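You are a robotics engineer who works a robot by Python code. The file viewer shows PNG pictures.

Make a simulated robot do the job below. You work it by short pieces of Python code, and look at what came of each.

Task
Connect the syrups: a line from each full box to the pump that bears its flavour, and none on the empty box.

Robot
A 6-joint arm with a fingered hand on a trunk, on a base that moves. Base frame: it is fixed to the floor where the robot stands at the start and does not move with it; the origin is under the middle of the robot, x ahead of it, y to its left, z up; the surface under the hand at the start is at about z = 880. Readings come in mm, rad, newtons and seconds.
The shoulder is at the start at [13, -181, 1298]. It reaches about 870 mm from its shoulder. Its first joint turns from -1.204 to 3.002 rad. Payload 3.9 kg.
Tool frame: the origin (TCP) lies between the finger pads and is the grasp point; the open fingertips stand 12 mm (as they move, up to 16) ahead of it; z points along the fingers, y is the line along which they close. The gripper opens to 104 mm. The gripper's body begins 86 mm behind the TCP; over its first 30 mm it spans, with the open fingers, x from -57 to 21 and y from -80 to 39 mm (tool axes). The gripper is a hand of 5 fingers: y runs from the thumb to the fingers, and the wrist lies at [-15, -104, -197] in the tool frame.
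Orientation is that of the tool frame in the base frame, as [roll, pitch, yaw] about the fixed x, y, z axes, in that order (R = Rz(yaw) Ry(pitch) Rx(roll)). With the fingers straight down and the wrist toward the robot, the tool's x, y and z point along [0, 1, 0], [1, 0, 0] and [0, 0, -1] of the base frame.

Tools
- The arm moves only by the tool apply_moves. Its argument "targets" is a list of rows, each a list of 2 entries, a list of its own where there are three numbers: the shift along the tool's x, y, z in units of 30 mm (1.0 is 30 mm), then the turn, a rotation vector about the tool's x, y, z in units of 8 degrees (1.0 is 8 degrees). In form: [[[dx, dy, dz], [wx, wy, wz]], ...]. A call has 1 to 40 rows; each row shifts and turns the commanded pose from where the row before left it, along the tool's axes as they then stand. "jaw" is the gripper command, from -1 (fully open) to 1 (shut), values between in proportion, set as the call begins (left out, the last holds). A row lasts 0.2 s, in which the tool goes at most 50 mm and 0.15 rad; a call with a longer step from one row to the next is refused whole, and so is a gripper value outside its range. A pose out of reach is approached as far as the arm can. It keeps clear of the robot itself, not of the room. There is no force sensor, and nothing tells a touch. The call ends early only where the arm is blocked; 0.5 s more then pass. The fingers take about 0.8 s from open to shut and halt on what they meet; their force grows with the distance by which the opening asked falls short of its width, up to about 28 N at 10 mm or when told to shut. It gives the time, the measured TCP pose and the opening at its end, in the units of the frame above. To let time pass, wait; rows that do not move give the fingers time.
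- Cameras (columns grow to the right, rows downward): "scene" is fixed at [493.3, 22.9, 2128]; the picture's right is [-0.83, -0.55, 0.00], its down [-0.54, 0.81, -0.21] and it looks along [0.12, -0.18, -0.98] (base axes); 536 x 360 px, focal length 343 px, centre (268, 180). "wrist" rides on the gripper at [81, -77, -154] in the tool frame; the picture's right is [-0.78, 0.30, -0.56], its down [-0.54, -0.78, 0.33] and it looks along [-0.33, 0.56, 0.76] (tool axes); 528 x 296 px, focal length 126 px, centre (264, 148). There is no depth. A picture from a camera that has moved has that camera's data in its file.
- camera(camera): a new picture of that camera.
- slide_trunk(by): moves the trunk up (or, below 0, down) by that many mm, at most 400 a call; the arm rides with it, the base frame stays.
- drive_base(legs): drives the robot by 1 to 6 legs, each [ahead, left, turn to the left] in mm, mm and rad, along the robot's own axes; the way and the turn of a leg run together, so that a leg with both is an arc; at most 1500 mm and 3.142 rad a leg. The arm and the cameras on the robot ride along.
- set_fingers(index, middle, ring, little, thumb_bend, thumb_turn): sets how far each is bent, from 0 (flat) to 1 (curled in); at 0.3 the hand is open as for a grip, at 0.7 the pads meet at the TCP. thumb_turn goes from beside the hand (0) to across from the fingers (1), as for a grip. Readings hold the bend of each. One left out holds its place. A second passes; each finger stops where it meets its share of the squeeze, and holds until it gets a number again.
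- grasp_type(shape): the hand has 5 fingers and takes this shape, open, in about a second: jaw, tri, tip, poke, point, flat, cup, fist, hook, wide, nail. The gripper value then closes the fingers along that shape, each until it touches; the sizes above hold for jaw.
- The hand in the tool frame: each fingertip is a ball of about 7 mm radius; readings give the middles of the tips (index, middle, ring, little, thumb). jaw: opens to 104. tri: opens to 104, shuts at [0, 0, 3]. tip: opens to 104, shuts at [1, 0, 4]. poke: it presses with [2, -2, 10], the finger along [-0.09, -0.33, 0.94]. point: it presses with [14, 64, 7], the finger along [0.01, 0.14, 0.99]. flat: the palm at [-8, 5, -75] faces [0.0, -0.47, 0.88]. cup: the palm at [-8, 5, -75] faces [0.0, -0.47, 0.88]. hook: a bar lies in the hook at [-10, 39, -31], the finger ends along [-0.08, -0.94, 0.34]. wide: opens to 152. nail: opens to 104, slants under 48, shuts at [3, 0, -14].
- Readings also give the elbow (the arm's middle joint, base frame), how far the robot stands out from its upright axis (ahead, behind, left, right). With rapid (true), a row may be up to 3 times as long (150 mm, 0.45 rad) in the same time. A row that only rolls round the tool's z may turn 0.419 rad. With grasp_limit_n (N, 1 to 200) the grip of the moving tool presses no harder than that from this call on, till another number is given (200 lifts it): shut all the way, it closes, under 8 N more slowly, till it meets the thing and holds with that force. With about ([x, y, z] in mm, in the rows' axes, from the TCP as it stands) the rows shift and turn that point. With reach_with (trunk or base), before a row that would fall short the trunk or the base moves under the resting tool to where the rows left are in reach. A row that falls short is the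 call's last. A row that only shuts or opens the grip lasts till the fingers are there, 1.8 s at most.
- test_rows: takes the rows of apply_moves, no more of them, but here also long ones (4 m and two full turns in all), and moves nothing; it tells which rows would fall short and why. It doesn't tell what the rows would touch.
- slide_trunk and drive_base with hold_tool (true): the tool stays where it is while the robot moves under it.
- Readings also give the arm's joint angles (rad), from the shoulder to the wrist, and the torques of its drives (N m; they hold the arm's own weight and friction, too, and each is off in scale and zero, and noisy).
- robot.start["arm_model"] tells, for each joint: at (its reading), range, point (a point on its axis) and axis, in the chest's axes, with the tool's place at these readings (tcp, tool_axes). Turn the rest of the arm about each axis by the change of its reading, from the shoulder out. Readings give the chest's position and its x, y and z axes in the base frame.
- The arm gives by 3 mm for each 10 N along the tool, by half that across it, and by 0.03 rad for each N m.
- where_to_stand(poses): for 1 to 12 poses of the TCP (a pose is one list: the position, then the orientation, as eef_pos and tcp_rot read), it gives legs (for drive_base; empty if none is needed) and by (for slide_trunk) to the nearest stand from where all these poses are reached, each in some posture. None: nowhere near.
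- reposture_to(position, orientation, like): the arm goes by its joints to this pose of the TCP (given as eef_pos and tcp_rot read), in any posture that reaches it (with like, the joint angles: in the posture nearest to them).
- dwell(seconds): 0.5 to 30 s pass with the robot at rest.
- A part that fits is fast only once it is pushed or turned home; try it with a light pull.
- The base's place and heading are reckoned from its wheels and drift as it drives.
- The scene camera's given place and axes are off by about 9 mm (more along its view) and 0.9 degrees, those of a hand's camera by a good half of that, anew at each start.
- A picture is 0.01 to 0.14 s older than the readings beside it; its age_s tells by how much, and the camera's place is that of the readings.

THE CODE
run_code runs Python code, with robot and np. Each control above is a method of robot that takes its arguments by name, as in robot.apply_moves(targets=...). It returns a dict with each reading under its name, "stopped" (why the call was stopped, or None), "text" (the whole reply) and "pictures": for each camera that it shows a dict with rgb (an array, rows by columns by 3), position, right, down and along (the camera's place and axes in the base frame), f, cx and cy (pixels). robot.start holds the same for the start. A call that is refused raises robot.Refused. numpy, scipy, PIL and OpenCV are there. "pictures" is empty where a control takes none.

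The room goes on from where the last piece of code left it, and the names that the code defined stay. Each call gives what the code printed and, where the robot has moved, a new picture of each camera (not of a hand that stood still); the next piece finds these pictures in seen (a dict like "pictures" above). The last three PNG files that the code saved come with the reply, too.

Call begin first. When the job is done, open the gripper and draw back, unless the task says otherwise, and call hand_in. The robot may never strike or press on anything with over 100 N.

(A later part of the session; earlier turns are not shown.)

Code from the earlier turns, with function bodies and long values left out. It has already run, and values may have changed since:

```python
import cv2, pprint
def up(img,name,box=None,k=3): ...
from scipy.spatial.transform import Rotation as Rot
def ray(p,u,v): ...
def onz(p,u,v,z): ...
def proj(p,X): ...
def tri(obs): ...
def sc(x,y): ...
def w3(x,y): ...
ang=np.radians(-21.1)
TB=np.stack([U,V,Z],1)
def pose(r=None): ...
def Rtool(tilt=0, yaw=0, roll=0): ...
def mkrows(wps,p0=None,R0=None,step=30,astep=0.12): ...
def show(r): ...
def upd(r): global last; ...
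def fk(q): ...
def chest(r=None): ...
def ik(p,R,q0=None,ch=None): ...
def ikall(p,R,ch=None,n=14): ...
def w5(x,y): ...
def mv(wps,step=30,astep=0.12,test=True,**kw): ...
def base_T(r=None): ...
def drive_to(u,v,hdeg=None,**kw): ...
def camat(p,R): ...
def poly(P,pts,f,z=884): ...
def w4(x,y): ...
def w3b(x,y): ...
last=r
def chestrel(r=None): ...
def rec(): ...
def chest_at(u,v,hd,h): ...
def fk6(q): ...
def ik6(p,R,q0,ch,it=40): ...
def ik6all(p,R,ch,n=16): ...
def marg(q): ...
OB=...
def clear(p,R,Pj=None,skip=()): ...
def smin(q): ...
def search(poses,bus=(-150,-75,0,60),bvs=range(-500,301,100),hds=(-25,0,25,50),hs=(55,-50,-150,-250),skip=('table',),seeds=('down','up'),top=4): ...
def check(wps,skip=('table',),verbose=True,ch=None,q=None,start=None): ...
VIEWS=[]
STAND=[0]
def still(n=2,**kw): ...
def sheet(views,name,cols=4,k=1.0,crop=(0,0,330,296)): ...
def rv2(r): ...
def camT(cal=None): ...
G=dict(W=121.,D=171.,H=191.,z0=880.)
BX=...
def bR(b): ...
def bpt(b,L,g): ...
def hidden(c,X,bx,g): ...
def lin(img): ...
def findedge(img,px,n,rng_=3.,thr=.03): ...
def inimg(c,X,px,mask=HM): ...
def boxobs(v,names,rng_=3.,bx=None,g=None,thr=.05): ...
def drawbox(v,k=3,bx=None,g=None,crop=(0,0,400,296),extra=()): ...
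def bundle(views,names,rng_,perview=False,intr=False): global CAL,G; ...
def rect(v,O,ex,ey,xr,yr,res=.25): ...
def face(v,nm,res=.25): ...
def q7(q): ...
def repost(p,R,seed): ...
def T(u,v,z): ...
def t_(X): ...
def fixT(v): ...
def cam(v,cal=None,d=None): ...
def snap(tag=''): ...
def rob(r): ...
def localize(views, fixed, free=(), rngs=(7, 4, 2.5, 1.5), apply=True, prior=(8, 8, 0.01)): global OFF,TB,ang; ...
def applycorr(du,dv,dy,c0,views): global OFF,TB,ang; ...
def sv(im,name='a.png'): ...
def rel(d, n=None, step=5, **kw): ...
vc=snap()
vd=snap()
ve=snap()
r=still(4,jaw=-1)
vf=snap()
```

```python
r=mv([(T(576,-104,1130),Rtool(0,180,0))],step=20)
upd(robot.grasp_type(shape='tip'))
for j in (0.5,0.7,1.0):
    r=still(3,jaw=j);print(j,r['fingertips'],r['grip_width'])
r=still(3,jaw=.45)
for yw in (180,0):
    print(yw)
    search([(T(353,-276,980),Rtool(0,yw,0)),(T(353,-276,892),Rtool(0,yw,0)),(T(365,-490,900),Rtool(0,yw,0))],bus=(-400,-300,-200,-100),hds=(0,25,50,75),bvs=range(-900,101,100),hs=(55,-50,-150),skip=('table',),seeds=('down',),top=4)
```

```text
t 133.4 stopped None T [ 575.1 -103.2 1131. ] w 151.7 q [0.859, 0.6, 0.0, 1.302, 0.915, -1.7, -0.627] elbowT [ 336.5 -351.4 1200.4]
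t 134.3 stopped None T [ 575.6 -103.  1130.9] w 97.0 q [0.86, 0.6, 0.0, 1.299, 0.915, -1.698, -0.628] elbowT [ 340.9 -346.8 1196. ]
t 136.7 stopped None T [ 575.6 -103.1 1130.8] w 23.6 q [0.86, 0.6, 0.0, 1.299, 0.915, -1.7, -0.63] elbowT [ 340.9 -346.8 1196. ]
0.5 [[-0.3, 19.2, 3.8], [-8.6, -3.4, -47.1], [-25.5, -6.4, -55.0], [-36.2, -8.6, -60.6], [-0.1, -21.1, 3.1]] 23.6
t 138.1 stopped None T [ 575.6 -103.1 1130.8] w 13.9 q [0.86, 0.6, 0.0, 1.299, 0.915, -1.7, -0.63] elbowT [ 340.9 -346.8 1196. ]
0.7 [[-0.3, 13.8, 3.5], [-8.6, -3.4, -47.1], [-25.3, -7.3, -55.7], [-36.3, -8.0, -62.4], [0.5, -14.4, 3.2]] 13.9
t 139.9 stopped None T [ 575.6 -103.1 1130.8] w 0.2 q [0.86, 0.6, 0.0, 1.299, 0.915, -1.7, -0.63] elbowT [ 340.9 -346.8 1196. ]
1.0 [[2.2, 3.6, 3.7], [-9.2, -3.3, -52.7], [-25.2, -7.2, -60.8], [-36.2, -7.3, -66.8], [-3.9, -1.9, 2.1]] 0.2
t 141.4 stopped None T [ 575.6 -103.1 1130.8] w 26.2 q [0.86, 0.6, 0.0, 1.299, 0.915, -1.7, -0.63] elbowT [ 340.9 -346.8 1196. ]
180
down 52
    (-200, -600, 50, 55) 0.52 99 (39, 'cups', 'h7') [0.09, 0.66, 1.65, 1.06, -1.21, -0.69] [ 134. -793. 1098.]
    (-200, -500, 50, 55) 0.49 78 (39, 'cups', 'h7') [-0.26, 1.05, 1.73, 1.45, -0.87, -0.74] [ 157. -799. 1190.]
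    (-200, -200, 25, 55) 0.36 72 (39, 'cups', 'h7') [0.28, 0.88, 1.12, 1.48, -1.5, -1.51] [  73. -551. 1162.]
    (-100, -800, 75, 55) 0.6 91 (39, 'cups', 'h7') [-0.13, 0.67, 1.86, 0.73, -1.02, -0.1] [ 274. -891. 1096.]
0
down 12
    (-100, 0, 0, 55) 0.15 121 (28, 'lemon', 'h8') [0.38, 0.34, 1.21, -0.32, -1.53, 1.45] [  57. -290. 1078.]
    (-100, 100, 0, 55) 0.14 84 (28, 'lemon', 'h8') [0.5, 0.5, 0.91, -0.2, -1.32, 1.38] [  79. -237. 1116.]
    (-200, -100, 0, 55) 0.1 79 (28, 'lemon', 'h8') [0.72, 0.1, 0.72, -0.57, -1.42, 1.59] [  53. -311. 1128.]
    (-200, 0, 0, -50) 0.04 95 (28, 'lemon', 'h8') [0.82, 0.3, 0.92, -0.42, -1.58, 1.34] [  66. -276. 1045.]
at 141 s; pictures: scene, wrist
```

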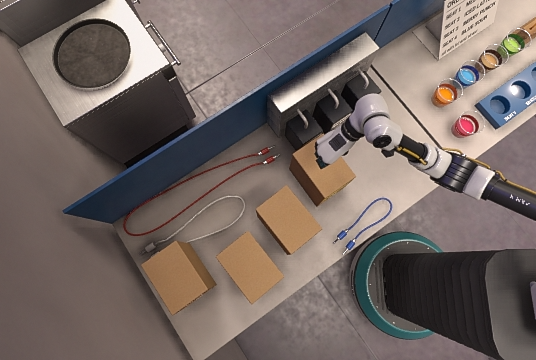

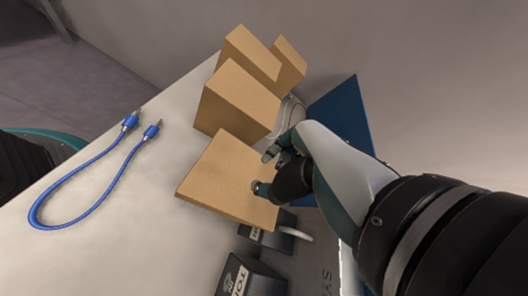

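```python
def base_T(r=None):
    r=r or last
    x,y,h=r['robot x, y, heading']
    b=t_([x,y,0]);return float(b[0]),float(b[1]),float(np.degrees(h-ang))
def go(wps,skip=('table',),mincl=10,step=30,astep=.12,**kw):
    ok,m,cl,q,sm=check(wps,skip=skip)
    if not ok or cl[0]<mincl: print('NOT MOVED (own check)');return None
    return mv(wps,step=step,astep=astep,**kw)
drive_to(-200,-600,50);STAND[0]+=1
v1=snap();localize([v1],['lemon','tonic','empty'])
r=go([(T(353,-276,1050),Rtool(0,180,0)),(T(353,-276,930),Rtool(0,180,0))])
v2=snap();localize([v1,v2],['lemon','tonic','empty'])
def top(v,u0,v0,half=60,z=883,res=.25,grid=20):
    im=rect(v,[u0,v0,z],[0,-1,0],[-1,0,0],(-half,half),(-half,half),res).copy()
    n=im.shape[0]
    for a in np.arange(np.ceil((u0-half)/grid)*grid,u0+half,grid):
        y=int((half-(a-u0))/res);cv2.line(im,(0,y),(8,y),(0,255,0),1);cv2.putText(im,str(int(a)),(10,y+4),0,.4,(0,255,0),1)
        for b in np.arange(np.ceil((v0-half)/grid)*grid,v0+half,grid): cv2.circle(im,(int((half-(b-v0))/res),y),1,(0,255,0),-1)
    for b in np.arange(np.ceil((v0-half)/grid)*grid,v0+half,grid):
        x=int((half-(b-v0))/res);cv2.putText(im,str(int(b)),(x-14,12),0,.4,(0,255,0),1)
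    return im
sv(np.hstack([top(v1,353,-270),top(v2,353,-270),top(VIEWS[13],353,-270)]))
```

```text
t 144.7 stopped None T [ 496.6 -428.7 1130.5] w 26.2 q [0.857, 0.604, 0.0, 1.304, 0.92, -1.696, -0.628] elbowT [ 240.7 -654.1 1194.9]
base [-194.2 -595.9   50.2]
loc n 206 med 0.18 corr [-1.2 -1.6] yaw -0.07 {}
check ok True margin 0.32 sv 100 (112, 'lemon', 'h0', [353.0, -276.0, 1010.0]) q [0.61, 0.12, 1.23, 0.53, -1.35, -0.73] elbow [ 117. -567. 1101.]
t 147.7 stopped None T [ 353.4 -276.3  930.1] w 26.2 q [0.614, 0.115, 0.0, 1.227, 0.524, -1.358, -0.724] elbowT [ 114.9 -567.9 1101.6]
loc n 358 med 0.15 corr [ 0.3 -1. ] yaw 0.06 {}
at 148 s; pictures: scene, wrist, a.png
```

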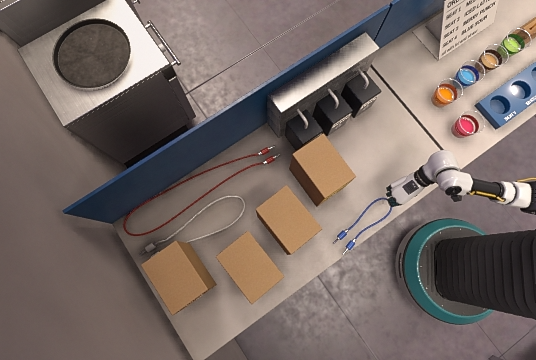

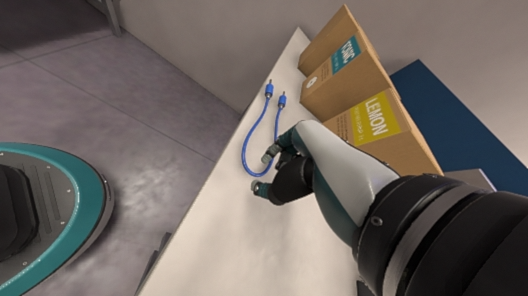

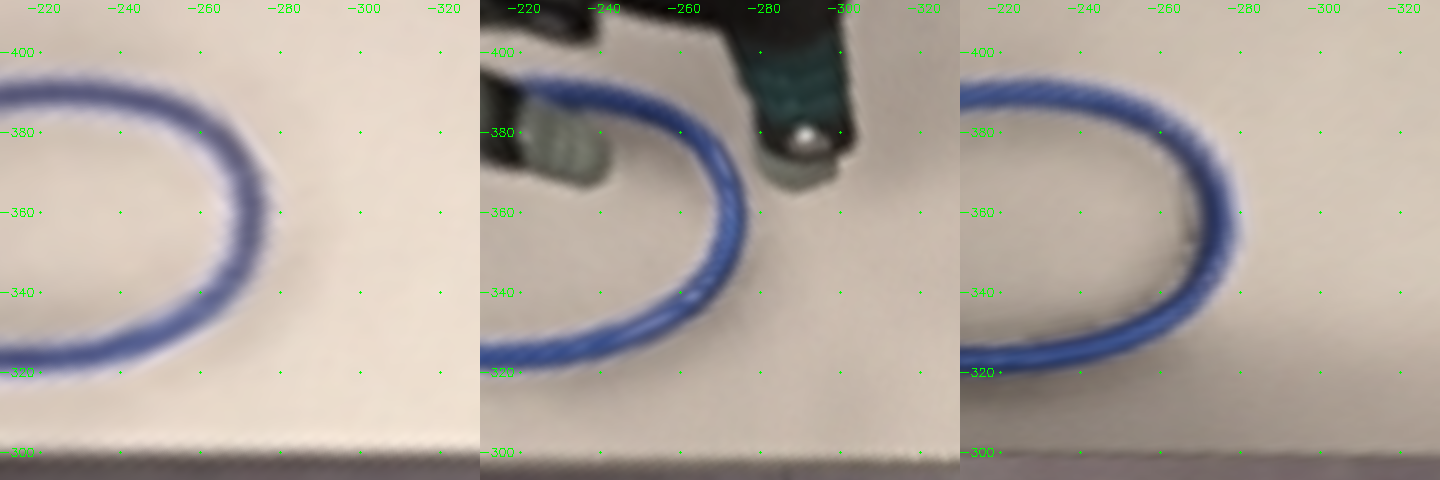

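```python
CMD=[None]
def sync():
    p,R=pose();v=snap('sync')
    CMD[0]=((p+2*v['p'])/3,Rot.from_matrix([R,v['R'],v['R']]).mean().as_matrix());return v
def cmd(): return CMD[0] if CMD[0] is not None else pose()
def run_rows(rows,**kw):
    p,R=cmd()
    for i in range(0,len(rows),40):
        r=upd(robot.apply_moves(targets=rows[i:i+40],**kw))
        for d,w in rows[i:i+40]:
            p=p+R@np.array(d)*30;R=R@rv2(np.radians(np.array(w)*8))
        CMD[0]=(p,R)
        if r['stopped'] or 'short' in r['text']:
            print('!!',r['text'][:400]);CMD[0]=None;return r
    print('   dev',(pose()[0]-p)@TB,'tq',r['joint torques'])
    return r
def mv(wps,step=30,astep=0.12,test=True,**kw):
    rows=mkrows(wps,*cmd(),step=step,astep=astep)
    if test:
        t=robot.test_rows(targets=rows[:40])['text']
        if 'would fall short' in t:
            print('NOT MOVED:',t); return None
    return run_rows(rows,**kw)
def rel(d,step=5,**kw):
    p,R=cmd();return mv([(p+TB@np.asarray(d,float),R)],step=step,test=False,**kw)
_drive=drive_to
def drive_to(*a,**k):
    CMD[0]=None;STAND[0]+=1;return _drive(*a,**k)
def trunk(h,**k):
    CMD[0]=None;cur=57-last['trunk travel left (down, up)'][1]
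    return upd(robot.slide_trunk(by=float(h-cur),**k))
_repost=repost
def repost(*a):
    CMD[0]=None;return _repost(*a)
sync()
r=mv([(T(358,-273.5,900),Rtool(0,180,0))],step=10)
r=mv([(T(358,-273.5,893),Rtool(0,180,0))],step=3)
r=mv([(T(358,-273.5,890.5),Rtool(0,180,0))],step=3)
va=snap()
r=still(1,jaw=1,grasp_limit_n=12);r=still(3);print(r['fingertips'])
vb=snap()
r=rel([0,0,15],step=5);print(r['fingertips'])
vc=snap()
sheet([va['rgb'],vb['rgb'],vc['rgb']],'a.png',3,5,(205,110,315,230))
```

```text
t 149.0 stopped None T [ 358.4 -271.9  899.9] w 26.2 q [0.637, 0.108, 0.0, 1.096, 0.539, -1.262, -0.791] elbowT [ 116.9 -560.8 1107.7]
   dev [ 0.4  1.6 -0.1] tq [22.19, 3.7, -0.5, 5.64, -0.5, 0.33, 0.06]
t 149.8 stopped None T [ 356.9 -272.   892.6] w 26.2 q [0.637, 0.106, 0.0, 1.073, 0.539, -1.241, -0.803] elbowT [ 114.9 -559.9 1106.8]
   dev [-1.1  1.5 -0.4] tq [23.03, 3.27, -0.46, 5.41, -0.37, 0.44, -0.05]
t 150.5 stopped None T [ 357.3 -271.   893.2] w 26.6 q [0.641, 0.106, 0.0, 1.063, 0.541, -1.234, -0.806] elbowT [ 118.4 -560.9 1105.5]
   dev [-0.7  2.5  2.7] tq [21.46, 3.44, -0.39, 4.68, -0.46, 0.24, -0.05]
t 151.3 stopped None T [ 357.7 -271.4  893.7] w 8.2 q [0.642, 0.106, 0.0, 1.061, 0.539, -1.236, -0.806] elbowT [ 118.4 -560.9 1105.5]
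t 152.5 stopped None T [ 357.3 -271.6  892.7] w 0.2 q [0.641, 0.106, 0.0, 1.065, 0.541, -1.234, -0.805] elbowT [ 118.4 -560.9 1105.5]
[[1.9, 3.5, 3.7], [-7.8, -3.7, -53.1], [-23.3, -6.6, -60.0], [-36.4, -8.4, -66.3], [-0.5, -9.3, 4.1]]
t 153.6 stopped None T [ 356.8 -270.2  906.1] w 0.2 q [0.634, 0.108, 0.0, 1.119, 0.534, -1.276, -0.78] elbowT [ 115.6 -565.8 1105.1]
   dev [-1.2  3.3  0.6] tq [22.35, 4.2, -0.44, 5.65, -0.43, 0.28, 0.03]
[[1.1, 5.1, 4.7], [-8.3, -2.5, -58.0], [-25.5, -5.7, -64.2], [-37.3, -5.1, -70.5], [-0.5, -9.3, 4.1]]
at 154 s; pictures: scene, wrist, a.png
```

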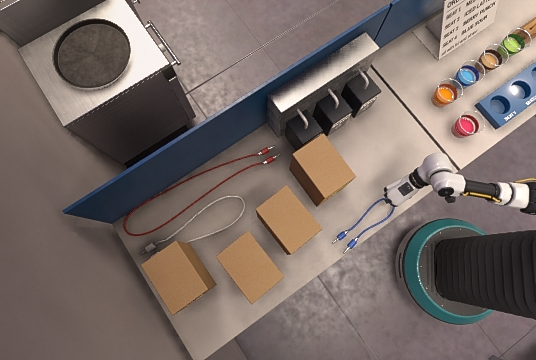

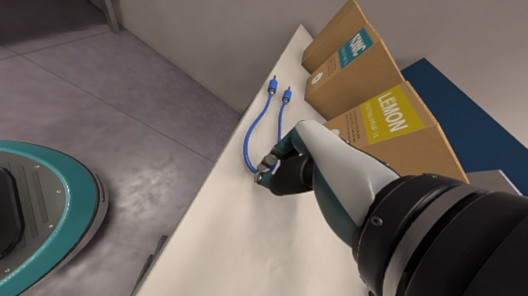

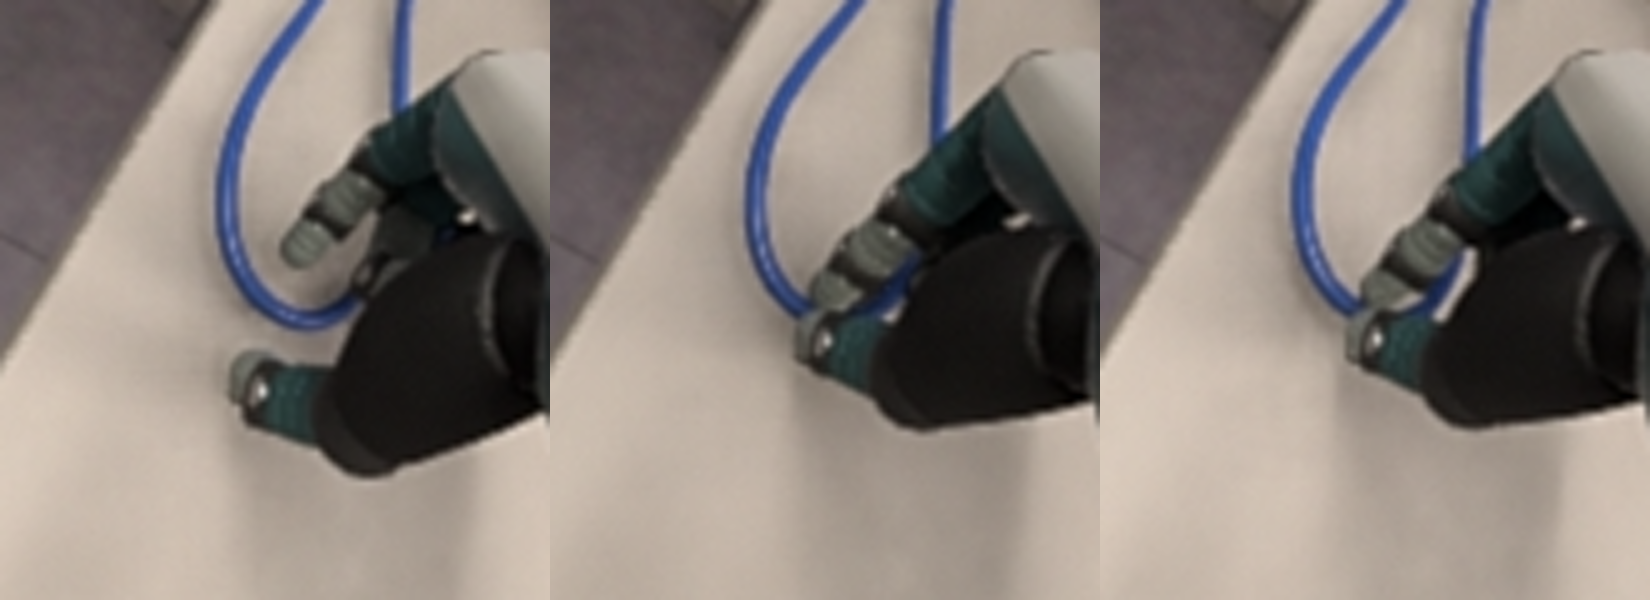

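```python
r=rel([8,-50,0],step=10)
vd=snap()
sheet([vc['rgb'],vd['rgb']],'a.png',2,5,(195,60,335,230))
```

```text
t 155.4 stopped None T [ 364.4 -320.4  904.5] w 0.2 q [0.524, 0.202, 0.0, 1.281, 0.625, -1.332, -0.766] elbowT [ 122.6 -606.4 1086.9]
   dev [-1.6  3.1 -1. ] tq [21.48, 4.97, -0.43, 5.18, -0.43, 0.34, 0.0]
at 155 s; pictures: scene, wrist, a.png
```

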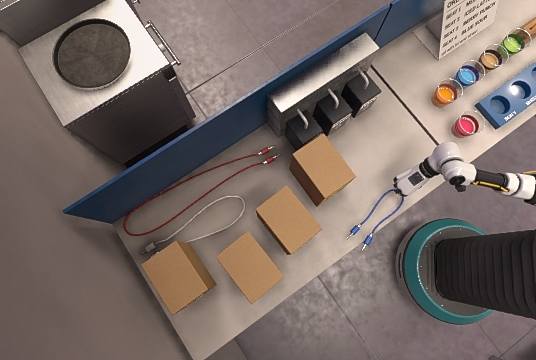

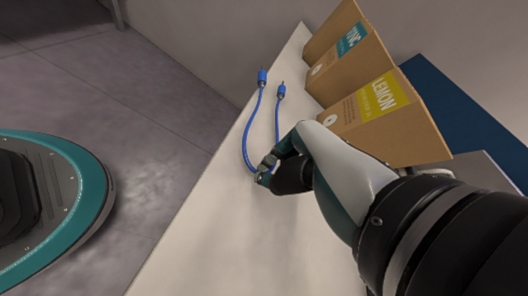

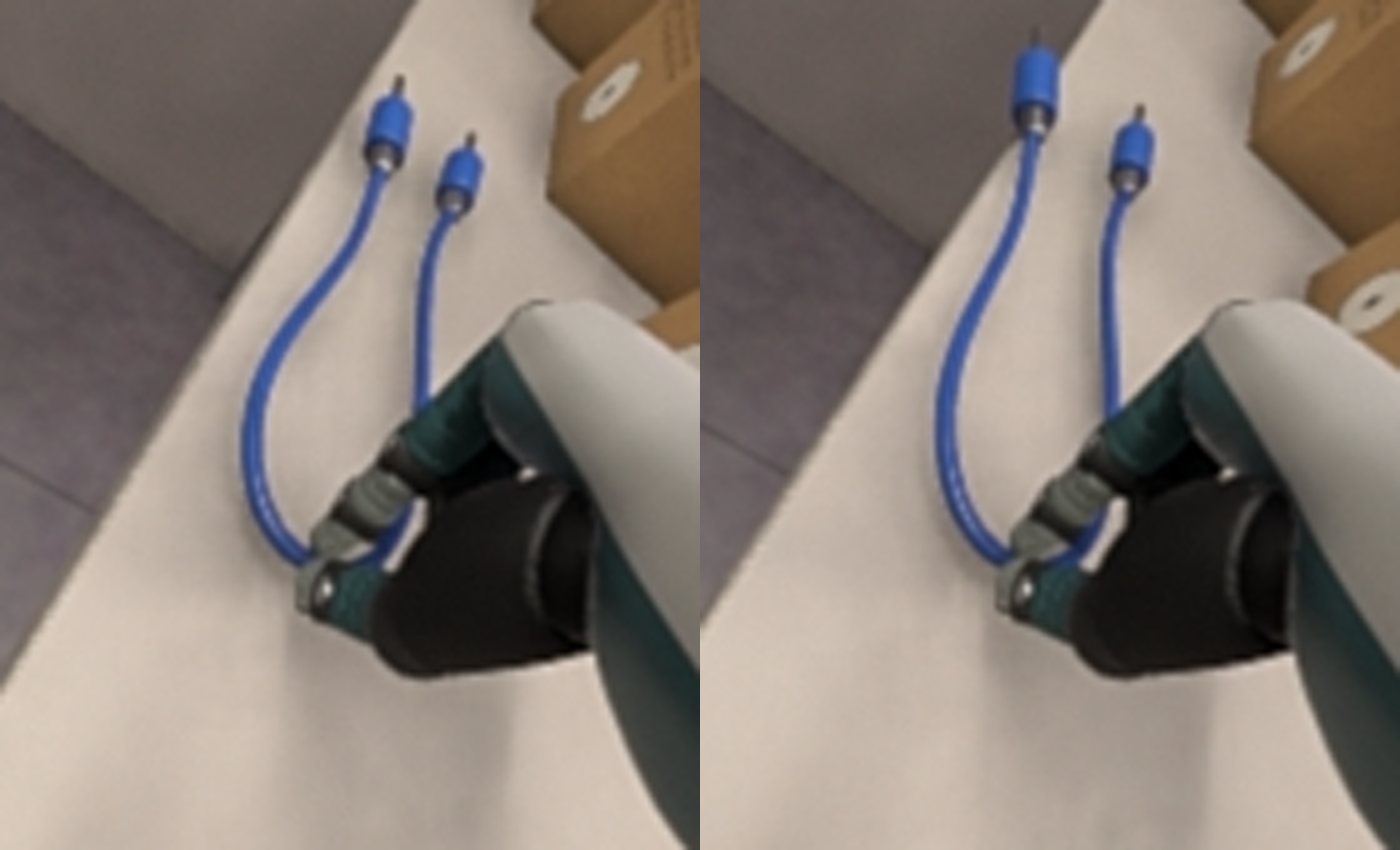

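```python
r=go([(T(400,-370,906),Rtool(0,172,0)),(T(430,-420,906),Rtool(0,172,0))],step=10)
ve=snap()
up(robot.camera(camera='scene')['pictures']['scene']['rgb'],'a.png',(300,110,460,270),6)
```

```text
check ok True margin 0.64 sv 114 (68, 'cups', 'f3', [430.0, -420.0, 906.0]) q [0.42, 0.46, 1.32, 0.84, -1.26, -0.7] elbow [ 159. -686. 1096.]
t 158.1 stopped None T [ 430.  -417.2  904.6] w 0.2 q [0.435, 0.45, 0.0, 1.316, 0.826, -1.265, -0.703] elbowT [ 157.1 -684.1 1096.1]
   dev [-0.   2.8 -1.4] tq [18.53, 10.33, -0.5, 5.07, -0.49, 0.48, -0.01]
at 158 s; pictures: scene, wrist, a.png
```

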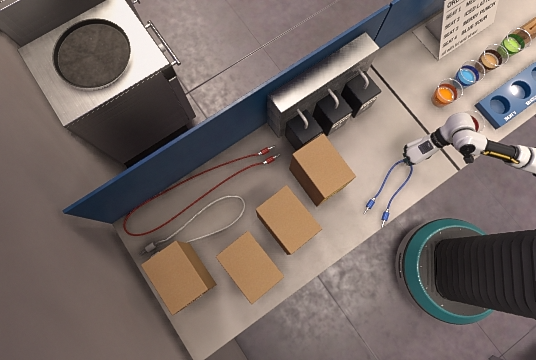

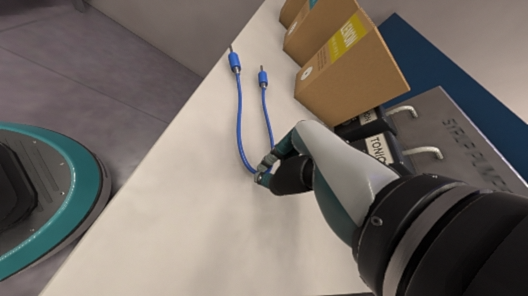

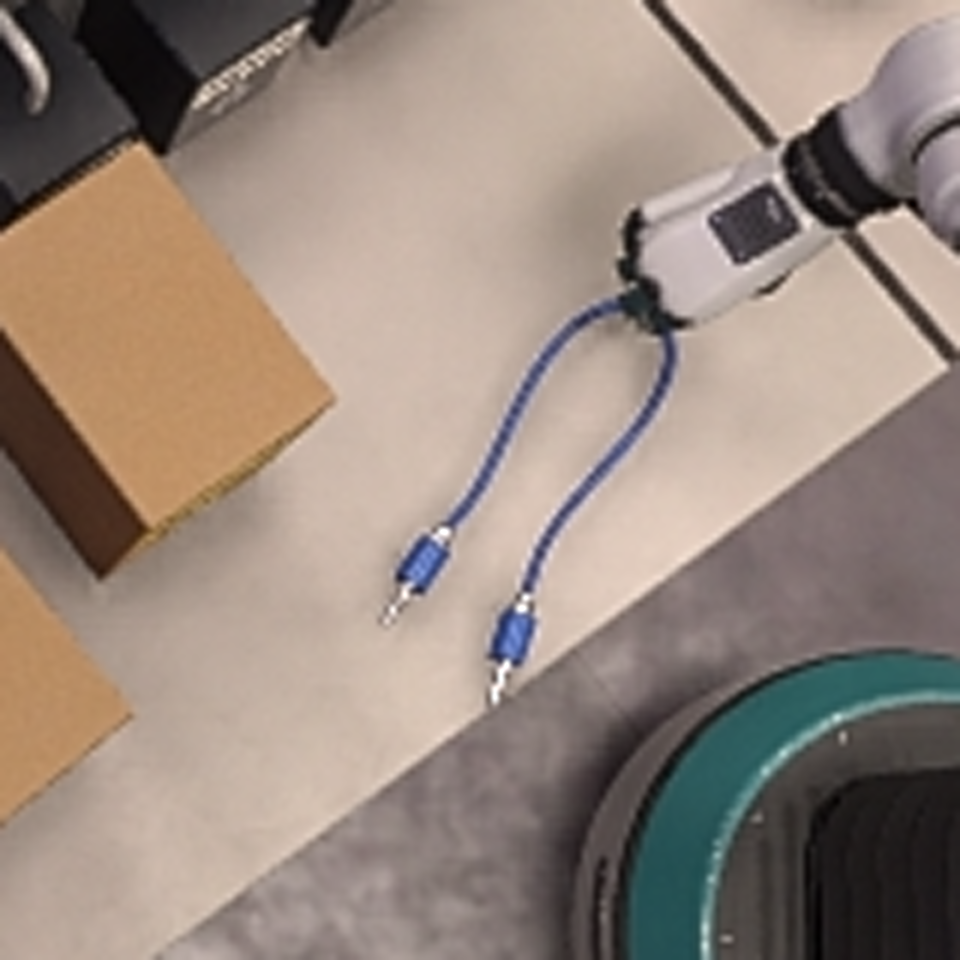

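```python
r=go([(T(425,-470,905),Rtool(0,160,0)),(T(410,-505,902),Rtool(0,150,0))],step=10,astep=.04)
vf=snap()
up(robot.camera(camera='scene')['pictures']['scene']['rgb'],'a.png',(300,110,460,270),6)
```

```text
check ok True margin 0.78 sv 120 (31, 'cups', 'h6', [410.0, -505.0, 902.0]) q [0.04, 0.64, 1.69, 0.72, -1.06, -0.12] elbow [ 127. -802. 1088.]
t 161.4 stopped None T [ 409.7 -503.6  900.2] w 0.2 q [0.052, 0.62, 0.0, 1.682, 0.703, -1.07, -0.131] elbowT [ 122.6 -795.5 1086.1]
   dev [-0.3  1.4 -1.8] tq [12.81, 12.22, -0.44, 4.71, -0.91, 0.59, 0.02]
at 161 s; pictures: scene, wrist, a.png
```

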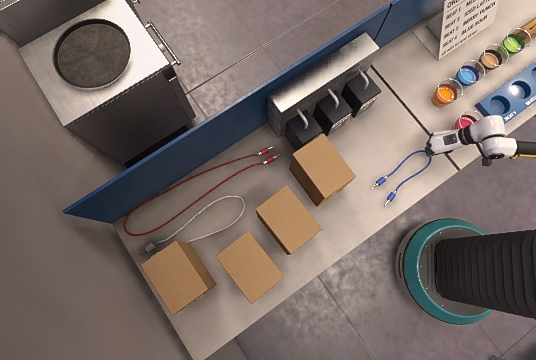

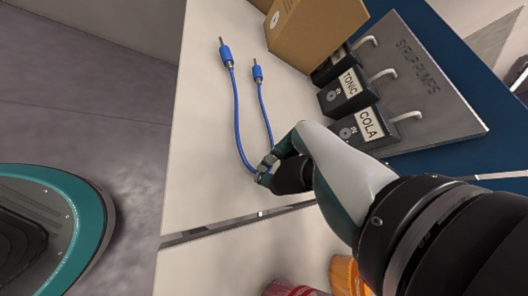

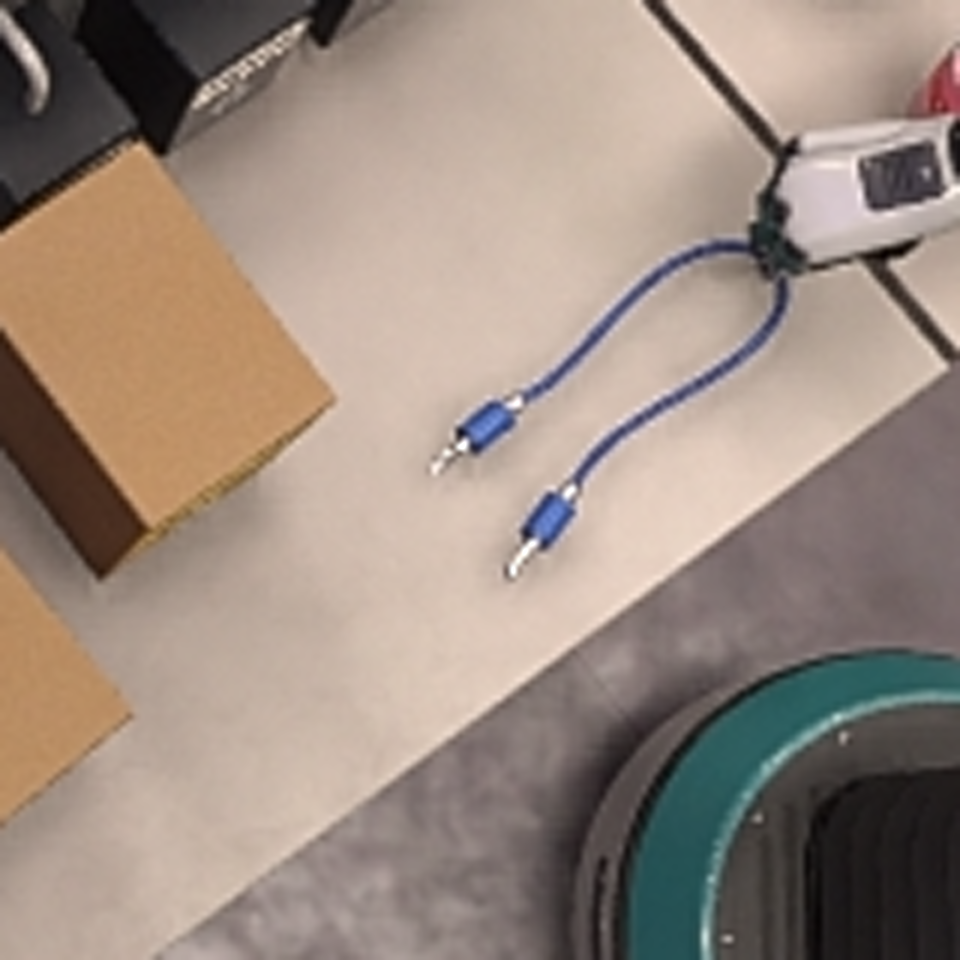

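```python
r=mv([(T(410,-505,895),Rtool(0,150,0))],step=3)
r=still(3,jaw=.45)
r=go([(T(410,-505,960),Rtool(0,150,0)),(T(410,-440,1060),Rtool(0,150,0))],step=15)
vg=snap()
sv(top(vg,450,-400,170,886,.4,50))
```

```text
t 162.2 stopped None T [ 410.3 -502.4  895. ] w 0.2 q [0.056, 0.609, 0.0, 1.665, 0.7, -1.059, -0.143] elbowT [ 122.7 -798.8 1083. ]
   dev [0.3 2.6 0. ] tq [13.16, 12.18, -0.47, 4.52, -1.03, 0.66, -0.04]
t 163.5 stopped None T [ 410.3 -502.4  894.9] w 30.5 q [0.056, 0.609, 0.0, 1.665, 0.7, -1.059, -0.143] elbowT [ 122.7 -798.8 1083. ]
check ok True margin 0.49 sv 110 (38, 'cups', 'h6', [410.0, -503.0, 911.0]) q [0.36, 0.59, 1.86, 0.67, -1.52, 0.01] elbow [ 171. -729. 1107.]
t 167.2 stopped None T [ 409.4 -438.7 1060. ] w 30.5 q [0.372, 0.572, 0.0, 1.861, 0.654, -1.531, 0.007] elbowT [ 167.9 -721.1 1102.9]
   dev [-0.6  1.3  0. ] tq [15.92, 9.88, -0.42, 4.53, -0.96, 0.5, 0.07]
at 167 s; pictures: scene, wrist, a.png
```

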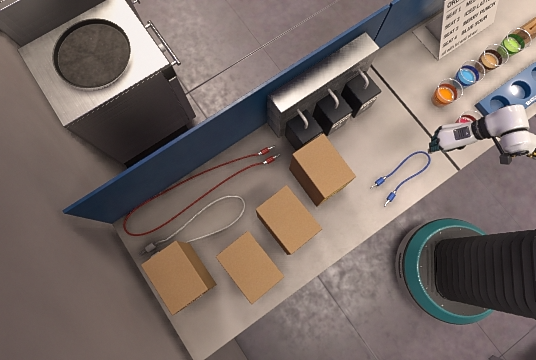

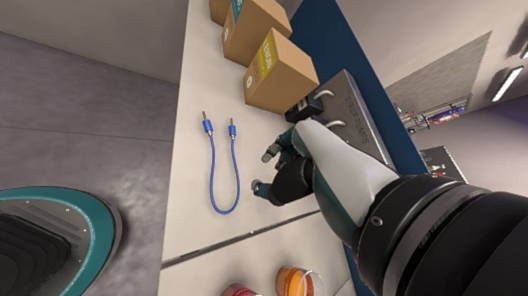

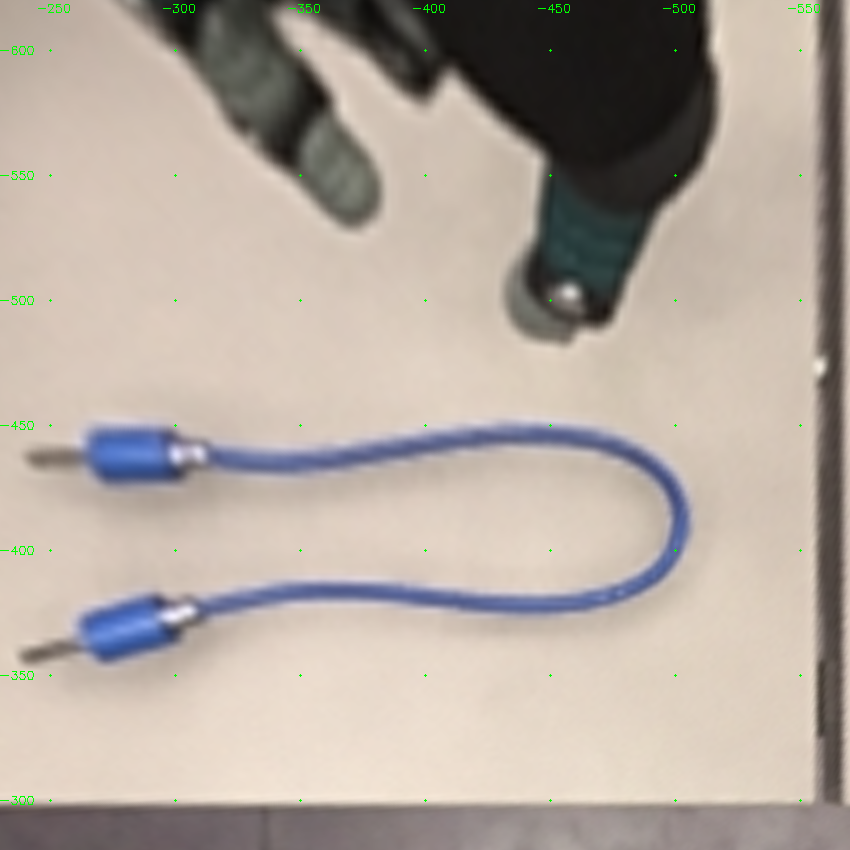

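```python
search([(T(545,-105,1120),Rtool(0,180,0)),(T(545,-105,1047),Rtool(0,180,0)),(T(380,-105,1047),Rtool(0,180,0)),(T(380,-105,1120),Rtool(0,180,0))],bus=(-250,-200,-150,-100),hds=(37,50,62,75),bvs=range(-600,-199,50),hs=(55,),skip=('table','lemon'),seeds=('down',),top=6)
```

```text
down 30
    (-150, -350, 62, 55) 0.42 71 (76, 'tonic', 'h12') [0.29, 0.94, 2.02, 1.15, -1.45, -0.06] [ 289. -473. 1178.]
    (-100, -500, 75, 55) 0.4 84 (76, 'tonic', 'h12') [0.44, 0.7, 1.91, 0.84, -1.61, 0.02] [ 316. -458. 1140.]
    (-150, -400, 62, 55) 0.33 69 (76, 'tonic', 'h12') [0.5, 0.63, 1.89, 0.92, -1.68, -0.17] [ 258. -428. 1135.]
    (-150, -250, 50, 55) 0.32 76 (76, 'tonic', 'h12') [0.32, 0.87, 2.08, 1.23, -1.54, -0.19] [ 250. -445. 1164.]
    (-100, -550, 75, 55) 0.34 62 (76, 'tonic', 'h12') [0.62, 0.5, 1.71, 0.66, -1.67, -0.12] [ 278. -438. 1136.]
    (-100, -350, 62, 55) 0.32 61 (76, 'tonic', 'h12') [0.23, 0.9, 2.19, 1.08, -1.49, 0.07] [ 328. -477. 1164.]
at 167 s; pictures: none, as the robot has not moved
```

```python
r=go([(T(400,-400,1160),Rtool(0,165,0))])
drive_to(-150,-350,62)
v1=sync();localize([v1],['lemon','tonic','empty'])
upd(robot.grasp_type(shape='wide'));r=still(3,jaw=-1,grasp_limit_n=200)
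r=go([(T(540,-105.3,1130),Rtool(0,180,0))])
v2=snap();localize([v1,v2],['lemon','tonic','empty'])
r=mv([(T(540,-105.3,1049),Rtool(0,180,0))],step=10)
r=still(1,jaw=1);r=still(3);print(r['fingertips'],r['joint torques'])
```

```text
check ok True margin 0.21 sv 116 (141, 'cups', 'elbow', [403.0, -413.0, 1127.0]) q [0.68, 0.52, 1.79, 0.81, -1.8, -0.18] elbow [ 206. -657. 1149.]
t 168.4 stopped None T [ 398.5 -397.5 1160.1] w 30.5 q [0.684, 0.508, 0.0, 1.803, 0.794, -1.813, -0.175] elbowT [ 205.5 -654.4 1151.7]
   dev [-1.5  2.5  0.1] tq [20.5, 8.15, -0.47, 3.54, -0.55, 0.48, -0.06]
t 171.8 stopped None T [ 393.1  -33.2 1160.4] w 30.5 q [0.686, 0.506, 0.0, 1.799, 0.792, -1.813, -0.175] elbowT [ 252.7 -321.7 1146. ]
base [-150.6 -347.4   61.7]
loc n 122 med 0.11 corr [-1.6 -2.7] yaw -0.17 {}
t 172.7 stopped None T [ 391.4  -36.5 1160.6] w 148.8 q [0.684, 0.506, 0.0, 1.801, 0.794, -1.813, -0.175] elbowT [ 250.2 -324.  1146. ]
t 173.4 stopped None T [ 390.3  -36.1 1159. ] w 151.8 q [0.684, 0.506, 0.0, 1.801, 0.794, -1.813, -0.175] elbowT [ 250.1 -324.3 1144.8]
check ok True margin 0.24 sv 84 (72, 'lemon', 'h11', [540.0, -105.0, 1130.0]) q [0.81, 0.76, 1.25, 1.02, -1.62, -0.62] elbow [ 307. -365. 1209.]
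t 175.2 stopped None T [ 538.3 -106.7 1130.3] w 151.8 q [0.801, 0.763, 0.0, 1.283, 1.025, -1.628, -0.595] elbowT [ 304.8 -370.7 1206.6]
   dev [-1.7 -1.4  0.3] tq [19.63, 12.54, -0.42, 4.44, -0.47, 0.55, 0.08]
loc n 275 med 0.14 corr [1.  0.8] yaw 0.08 {}
t 177.2 stopped None T [ 539.9 -104.8 1049.9] w 151.8 q [0.679, 0.73, 0.0, 1.216, 1.021, -1.471, -0.682] elbowT [ 290.3 -372.7 1183.8]
   dev [-0.1  0.5  0.9] tq [17.19, 11.64, -0.43, 3.63, -0.47, 0.37, -0.11]
t 178.8 stopped None T [ 539.8 -104.6 1050.2] w 131.6 q [0.681, 0.73, 0.0, 1.215, 1.019, -1.47, -0.686] elbowT [ 290.3 -372.7 1183.8]
t 179.7 stopped None T [ 540.5 -105.6 1051.4] w 122.7 q [0.677, 0.735, 0.0, 1.216, 1.035, -1.463, -0.693] elbowT [ 294.4 -380.8 1176.8]
[[6.7, 68.3, -4.2], [-11.0, 66.3, -0.1], [-26.8, 67.6, -4.2], [-43.1, 60.8, -22.0], [-0.2, -70.2, -3.7]] [15.81, 11.4, -0.42, 3.38, -0.41, 0.01, 0.26]
at 180 s; pictures: scene, wrist
```

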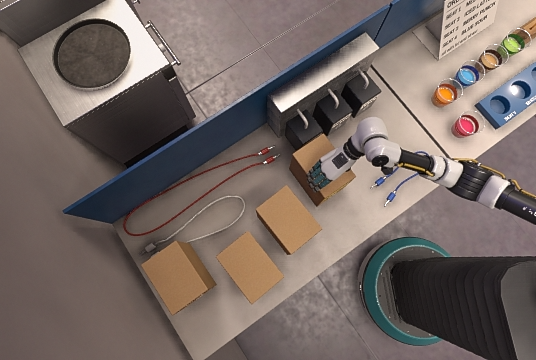

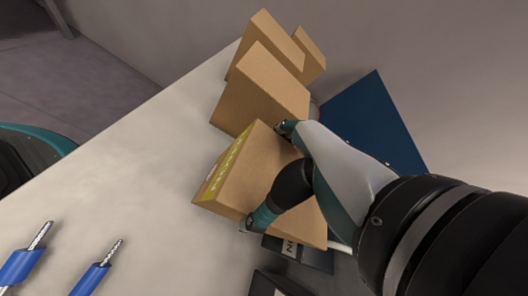

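```python
r=rel([0,0,7],step=3)
r=rel([-25,0,0],step=4);print(r['fingertips'])
BX['lemon'][0]-=22
v=snap();localize([v],['tonic','empty'],['lemon'],apply=False,prior=(1,1,.001))
sv(drawbox(v,4,crop=(80,0,360,296)))
```

```text
t 180.7 stopped None T [ 539.8 -105.  1053.4] w 121.4 q [0.672, 0.74, 0.0, 1.23, 1.04, -1.471, -0.681] elbowT [ 293.3 -379.9 1180.5]
   dev [-0.2  0.3 -2.6] tq [22.81, 15.18, -0.48, 6.11, -0.14, 0.51, 0.58]
t 182.6 stopped None T [ 518.3 -105.8 1054.5] w 121.4 q [0.564, 0.766, 0.0, 1.398, 1.065, -1.45, -0.562] elbowT [ 290.3 -405.8 1165.5]
   dev [ 3.3 -0.5 -1.5] tq [22.34, 10.91, -0.4, 6.54, 1.48, -0.17, 0.46]
[[4.7, 65.7, -2.9], [-12.3, 64.8, 1.3], [-29.3, 64.9, -2.9], [-43.2, 59.2, -20.0], [0.1, -70.1, -4.2]]
loc n 165 med 0.13 corr [1.5 0.6] yaw -0.01 {'lemon': ([474.2, -105.2], -2.1)}
at 183 s; pictures: scene, wrist, a.png
```

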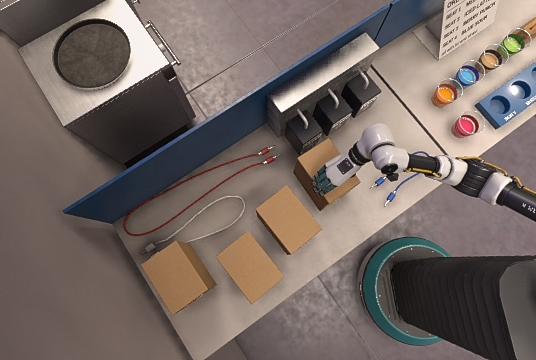

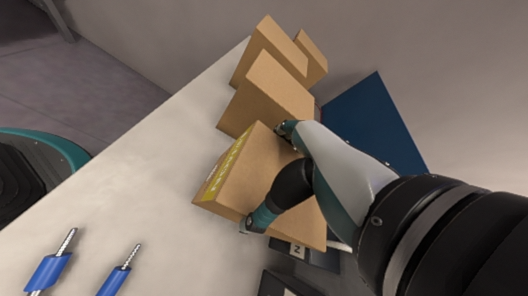

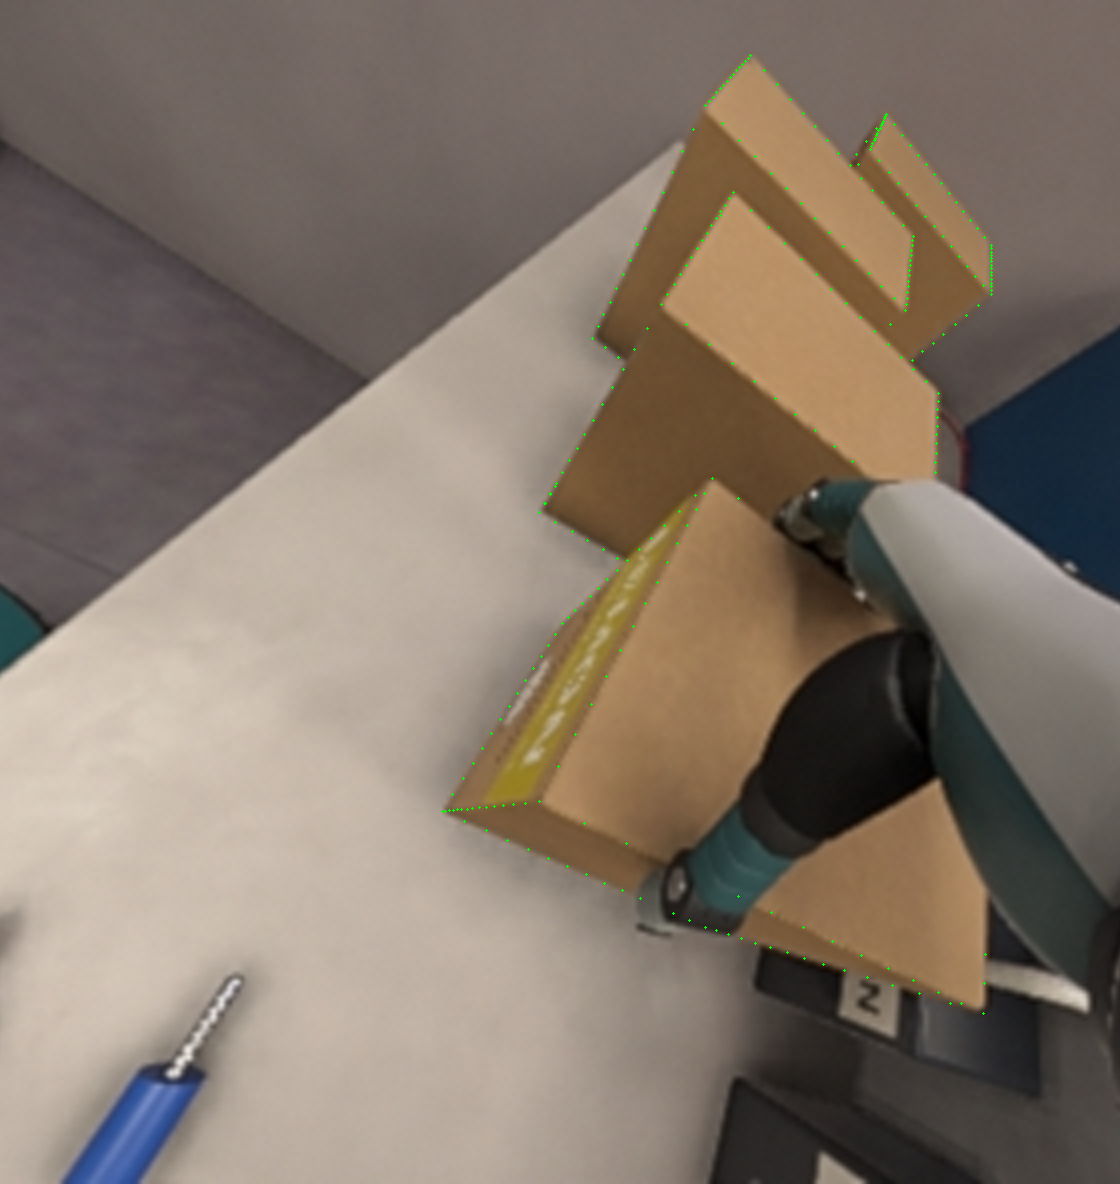

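```python
for st in (65,65):
    r=rel([-st,0,0],step=5);print(r['fingertips'])
    BX['lemon'][0]-=st
    v=snap();localize([v],['tonic','empty'],['lemon'],apply=False,prior=(1,1,.001))
    if r['grip_width']<115: break
sv(drawbox(v,4,crop=(80,0,360,296)))
```

```text
t 185.7 stopped None T [ 453.5 -105.6 1054.7] w 119.3 q [0.377, 0.799, 0.0, 1.709, 1.068, -1.431, -0.344] elbowT [ 274.9 -442.7 1147.3]
   dev [ 3.5 -0.3 -1.3] tq [17.54, 9.8, -0.4, 5.98, 1.77, 0.12, 0.46]
[[4.1, 66.0, -3.4], [-13.1, 65.7, 1.6], [-29.0, 63.6, -1.7], [-43.5, 60.0, -21.1], [-1.1, -71.1, -4.0]]
loc n 173 med 0.15 corr [0.  0.2] yaw 0.02 {'lemon': ([411.0, -105.9], -1.5)}
t 188.8 stopped None T [ 388.1 -106.8 1055.2] w 119.0 q [0.244, 0.791, 0.0, 1.957, 1.011, -1.44, -0.166] elbowT [ 261.2 -465.2 1130.6]
   dev [ 3.1 -1.5 -0.8] tq [13.53, 8.66, -0.39, 5.77, 1.85, 0.51, 0.56]
[[4.4, 65.3, -1.0], [-13.1, 65.7, 1.6], [-28.5, 64.9, -2.5], [-43.5, 60.0, -21.1], [-1.8, -71.7, -5.5]]
loc n 146 med 0.14 corr [0.1 0.1] yaw 0.01 {'lemon': ([348.1, -109.0], -0.2)}
at 189 s; pictures: scene, wrist, a.png
```

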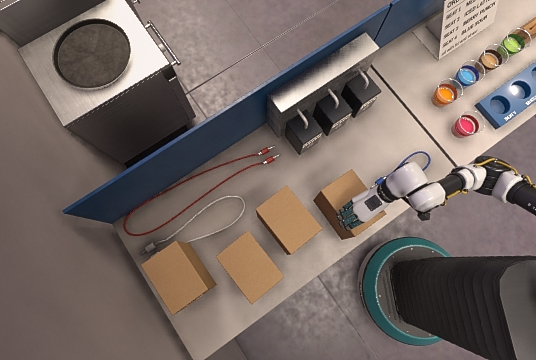

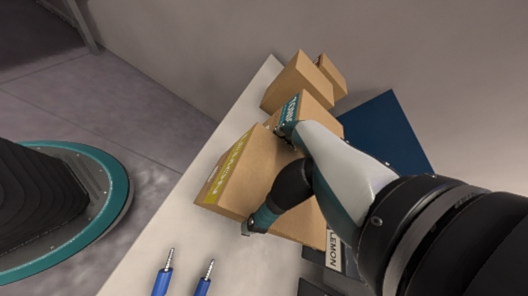

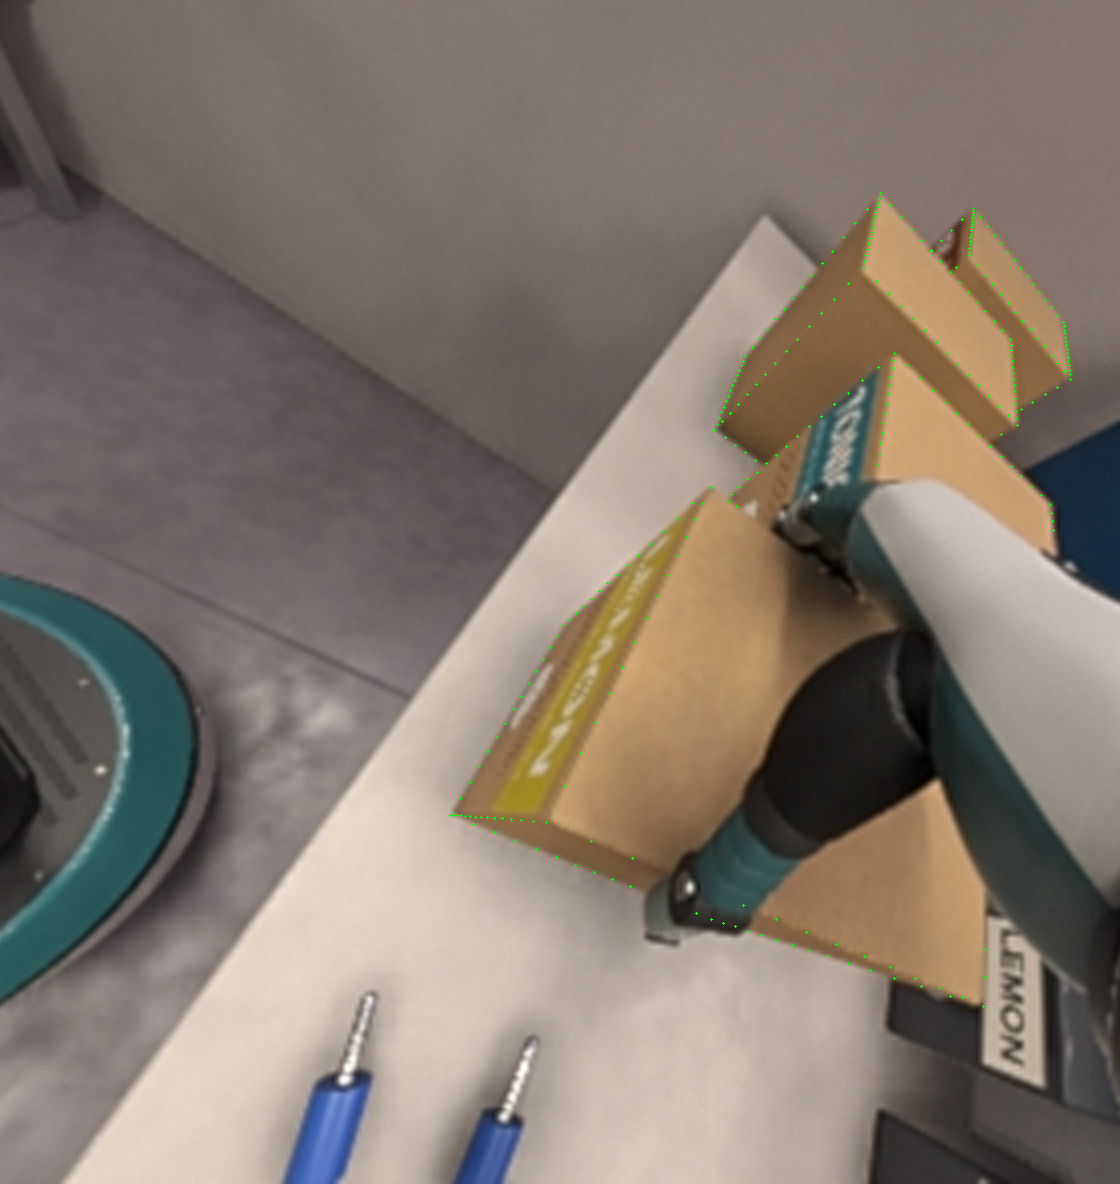

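```python
r=rel([-25,0,0],step=5)
r=rel([3,0,-4],step=3)
r=still(4,jaw=-1)
r=rel([0,0,80],step=15)
BX['lemon'][0]-=25
v=snap();localize([v],['tonic','empty'],['lemon'],apply=False,prior=(1,1,.001))
def setOB():
    for k,b in BX.items():
        X=bpt(b,[[0,-.5,0],[0,.5,0],[1,-.5,1],[1,.5,1]],G);OB[k]=(X.min(0).tolist(),X.max(0).tolist())
setOB()
upd(robot.grasp_type(shape='tip'));r=still(3,jaw=.45)
sv(drawbox(v,3,crop=(80,0,360,296)))
print('white strand pinch')
search([(T(724,255,1120),Rtool(0,90,0)),(T(724,255,892),Rtool(0,90,0)),(T(724,-20,900),Rtool(0,90,0))],bus=(-150,-100,-50,0,40),hds=(25,50,62,75,90),bvs=range(-200,301,50),hs=(55,-50,-150,-250),seeds=('up','down','out'),top=4)
```

```text
t 190.3 stopped None T [ 363.8 -106.5 1055.7] w 118.9 q [0.209, 0.763, 0.0, 2.039, 0.97, -1.464, -0.112] elbowT [ 255.  -468.6 1124.3]
   dev [ 3.8 -1.2 -0.3] tq [13.73, 8.12, -0.41, 5.75, 1.63, 0.78, 0.59]
t 191.0 stopped None T [ 364.1 -105.9 1056.4] w 118.9 q [0.215, 0.761, 0.0, 2.026, 0.972, -1.461, -0.126] elbowT [ 253.2 -465.5 1127.1]
   dev [ 1.1 -0.6  4.4] tq [10.72, 8.74, -0.43, 3.82, 1.01, 0.18, 0.45]
t 192.7 stopped None T [ 362.  -104.8 1053.8] w 151.9 q [0.199, 0.761, 0.0, 2.03, 0.97, -1.442, -0.119] elbowT [ 250.4 -470.1 1123.8]
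t 194.5 stopped None T [ 361.1 -106.2 1133. ] w 151.9 q [0.347, 0.862, 0.0, 2.094, 1.1, -1.567, 0.0] elbowT [ 282.5 -462.7 1162.3]
   dev [-1.9 -0.9  1. ] tq [14.14, 12.09, -0.35, 2.63, -0.85, 0.64, -0.05]
loc n 131 med 0.15 corr [0.5 0.7] yaw -0.01 {'lemon': ([322.2, -108.5], -0.5)}
t 195.4 stopped None T [ 361.9 -106.4 1132.7] w 89.7 q [0.349, 0.862, 0.0, 2.093, 1.101, -1.567, 0.0] elbowT [ 285.4 -460.7 1160. ]
t 198.0 stopped None T [ 362.  -106.4 1132.7] w 28.1 q [0.349, 0.862, 0.0, 2.093, 1.101, -1.569, -0.002] elbowT [ 285.4 -460.7 1160. ]
white strand pinch
up 2
    (0, 300, 50, 55) 0.28 0 (-20, 'empty', 'f4') [-0.87, 1.35, 1.17, 0.74, -0.17, 1.29] [ 368.  -40. 1287.]
    (-150, 200, 50, -150) 0.0 12 (-2, 'empty', 'f4') [-0.79, 1.96, 0.83, 2.33, -0.49, 0.21] [ 324.   13. 1198.]
down 97
    (40, -50, 62, 55) 0.37 67 (-12, 'empty', 'f4') [-0.29, 0.92, 1.61, 0.26, -1.09, 1.36] [ 424. -271. 1157.]
    (0, 0, 62, 55) 0.39 64 (-14, 'empty', 'f4') [-0.4, 1.07, 1.5, 0.39, -0.9, 1.4] [ 405. -238. 1200.]
    (0, 250, 25, 55) 0.46 69 (-18, 'empty', 'f4') [0.51, 0.56, 0.95, 0.39, -0.9, 0.15] [ 310.    3. 1127.]
    (0, 100, 50, 55) 0.38 85 (-20, 'empty', 'f4') [-0.17, 0.94, 1.41, 0.42, -0.89, 1.0] [ 348. -178. 1159.]
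out 95
    (40, -50, 62, 55) 0.37 67 (-12, 'empty', 'f4') [-0.29, 0.92, 1.61, 0.26, -1.09, 1.36] [ 424. -271. 1157.]
    (0, 0, 62, 55) 0.39 64 (-14, 'empty', 'f4') [-0.4, 1.07, 1.5, 0.39, -0.9, 1.4] [ 405. -238. 1200.]
    (0, 250, 25, 55) 0.46 69 (-18, 'empty', 'f4') [0.51, 0.56, 0.95, 0.39, -0.9, 0.15] [ 310.    3. 1127.]
    (0, 100, 50, 55) 0.38 85 (-20, 'empty', 'f4') [-0.17, 0.94, 1.41, 0.42, -0.89, 1.0] [ 348. -178. 1159.]
at 198 s; pictures: scene, wrist, a.png
```

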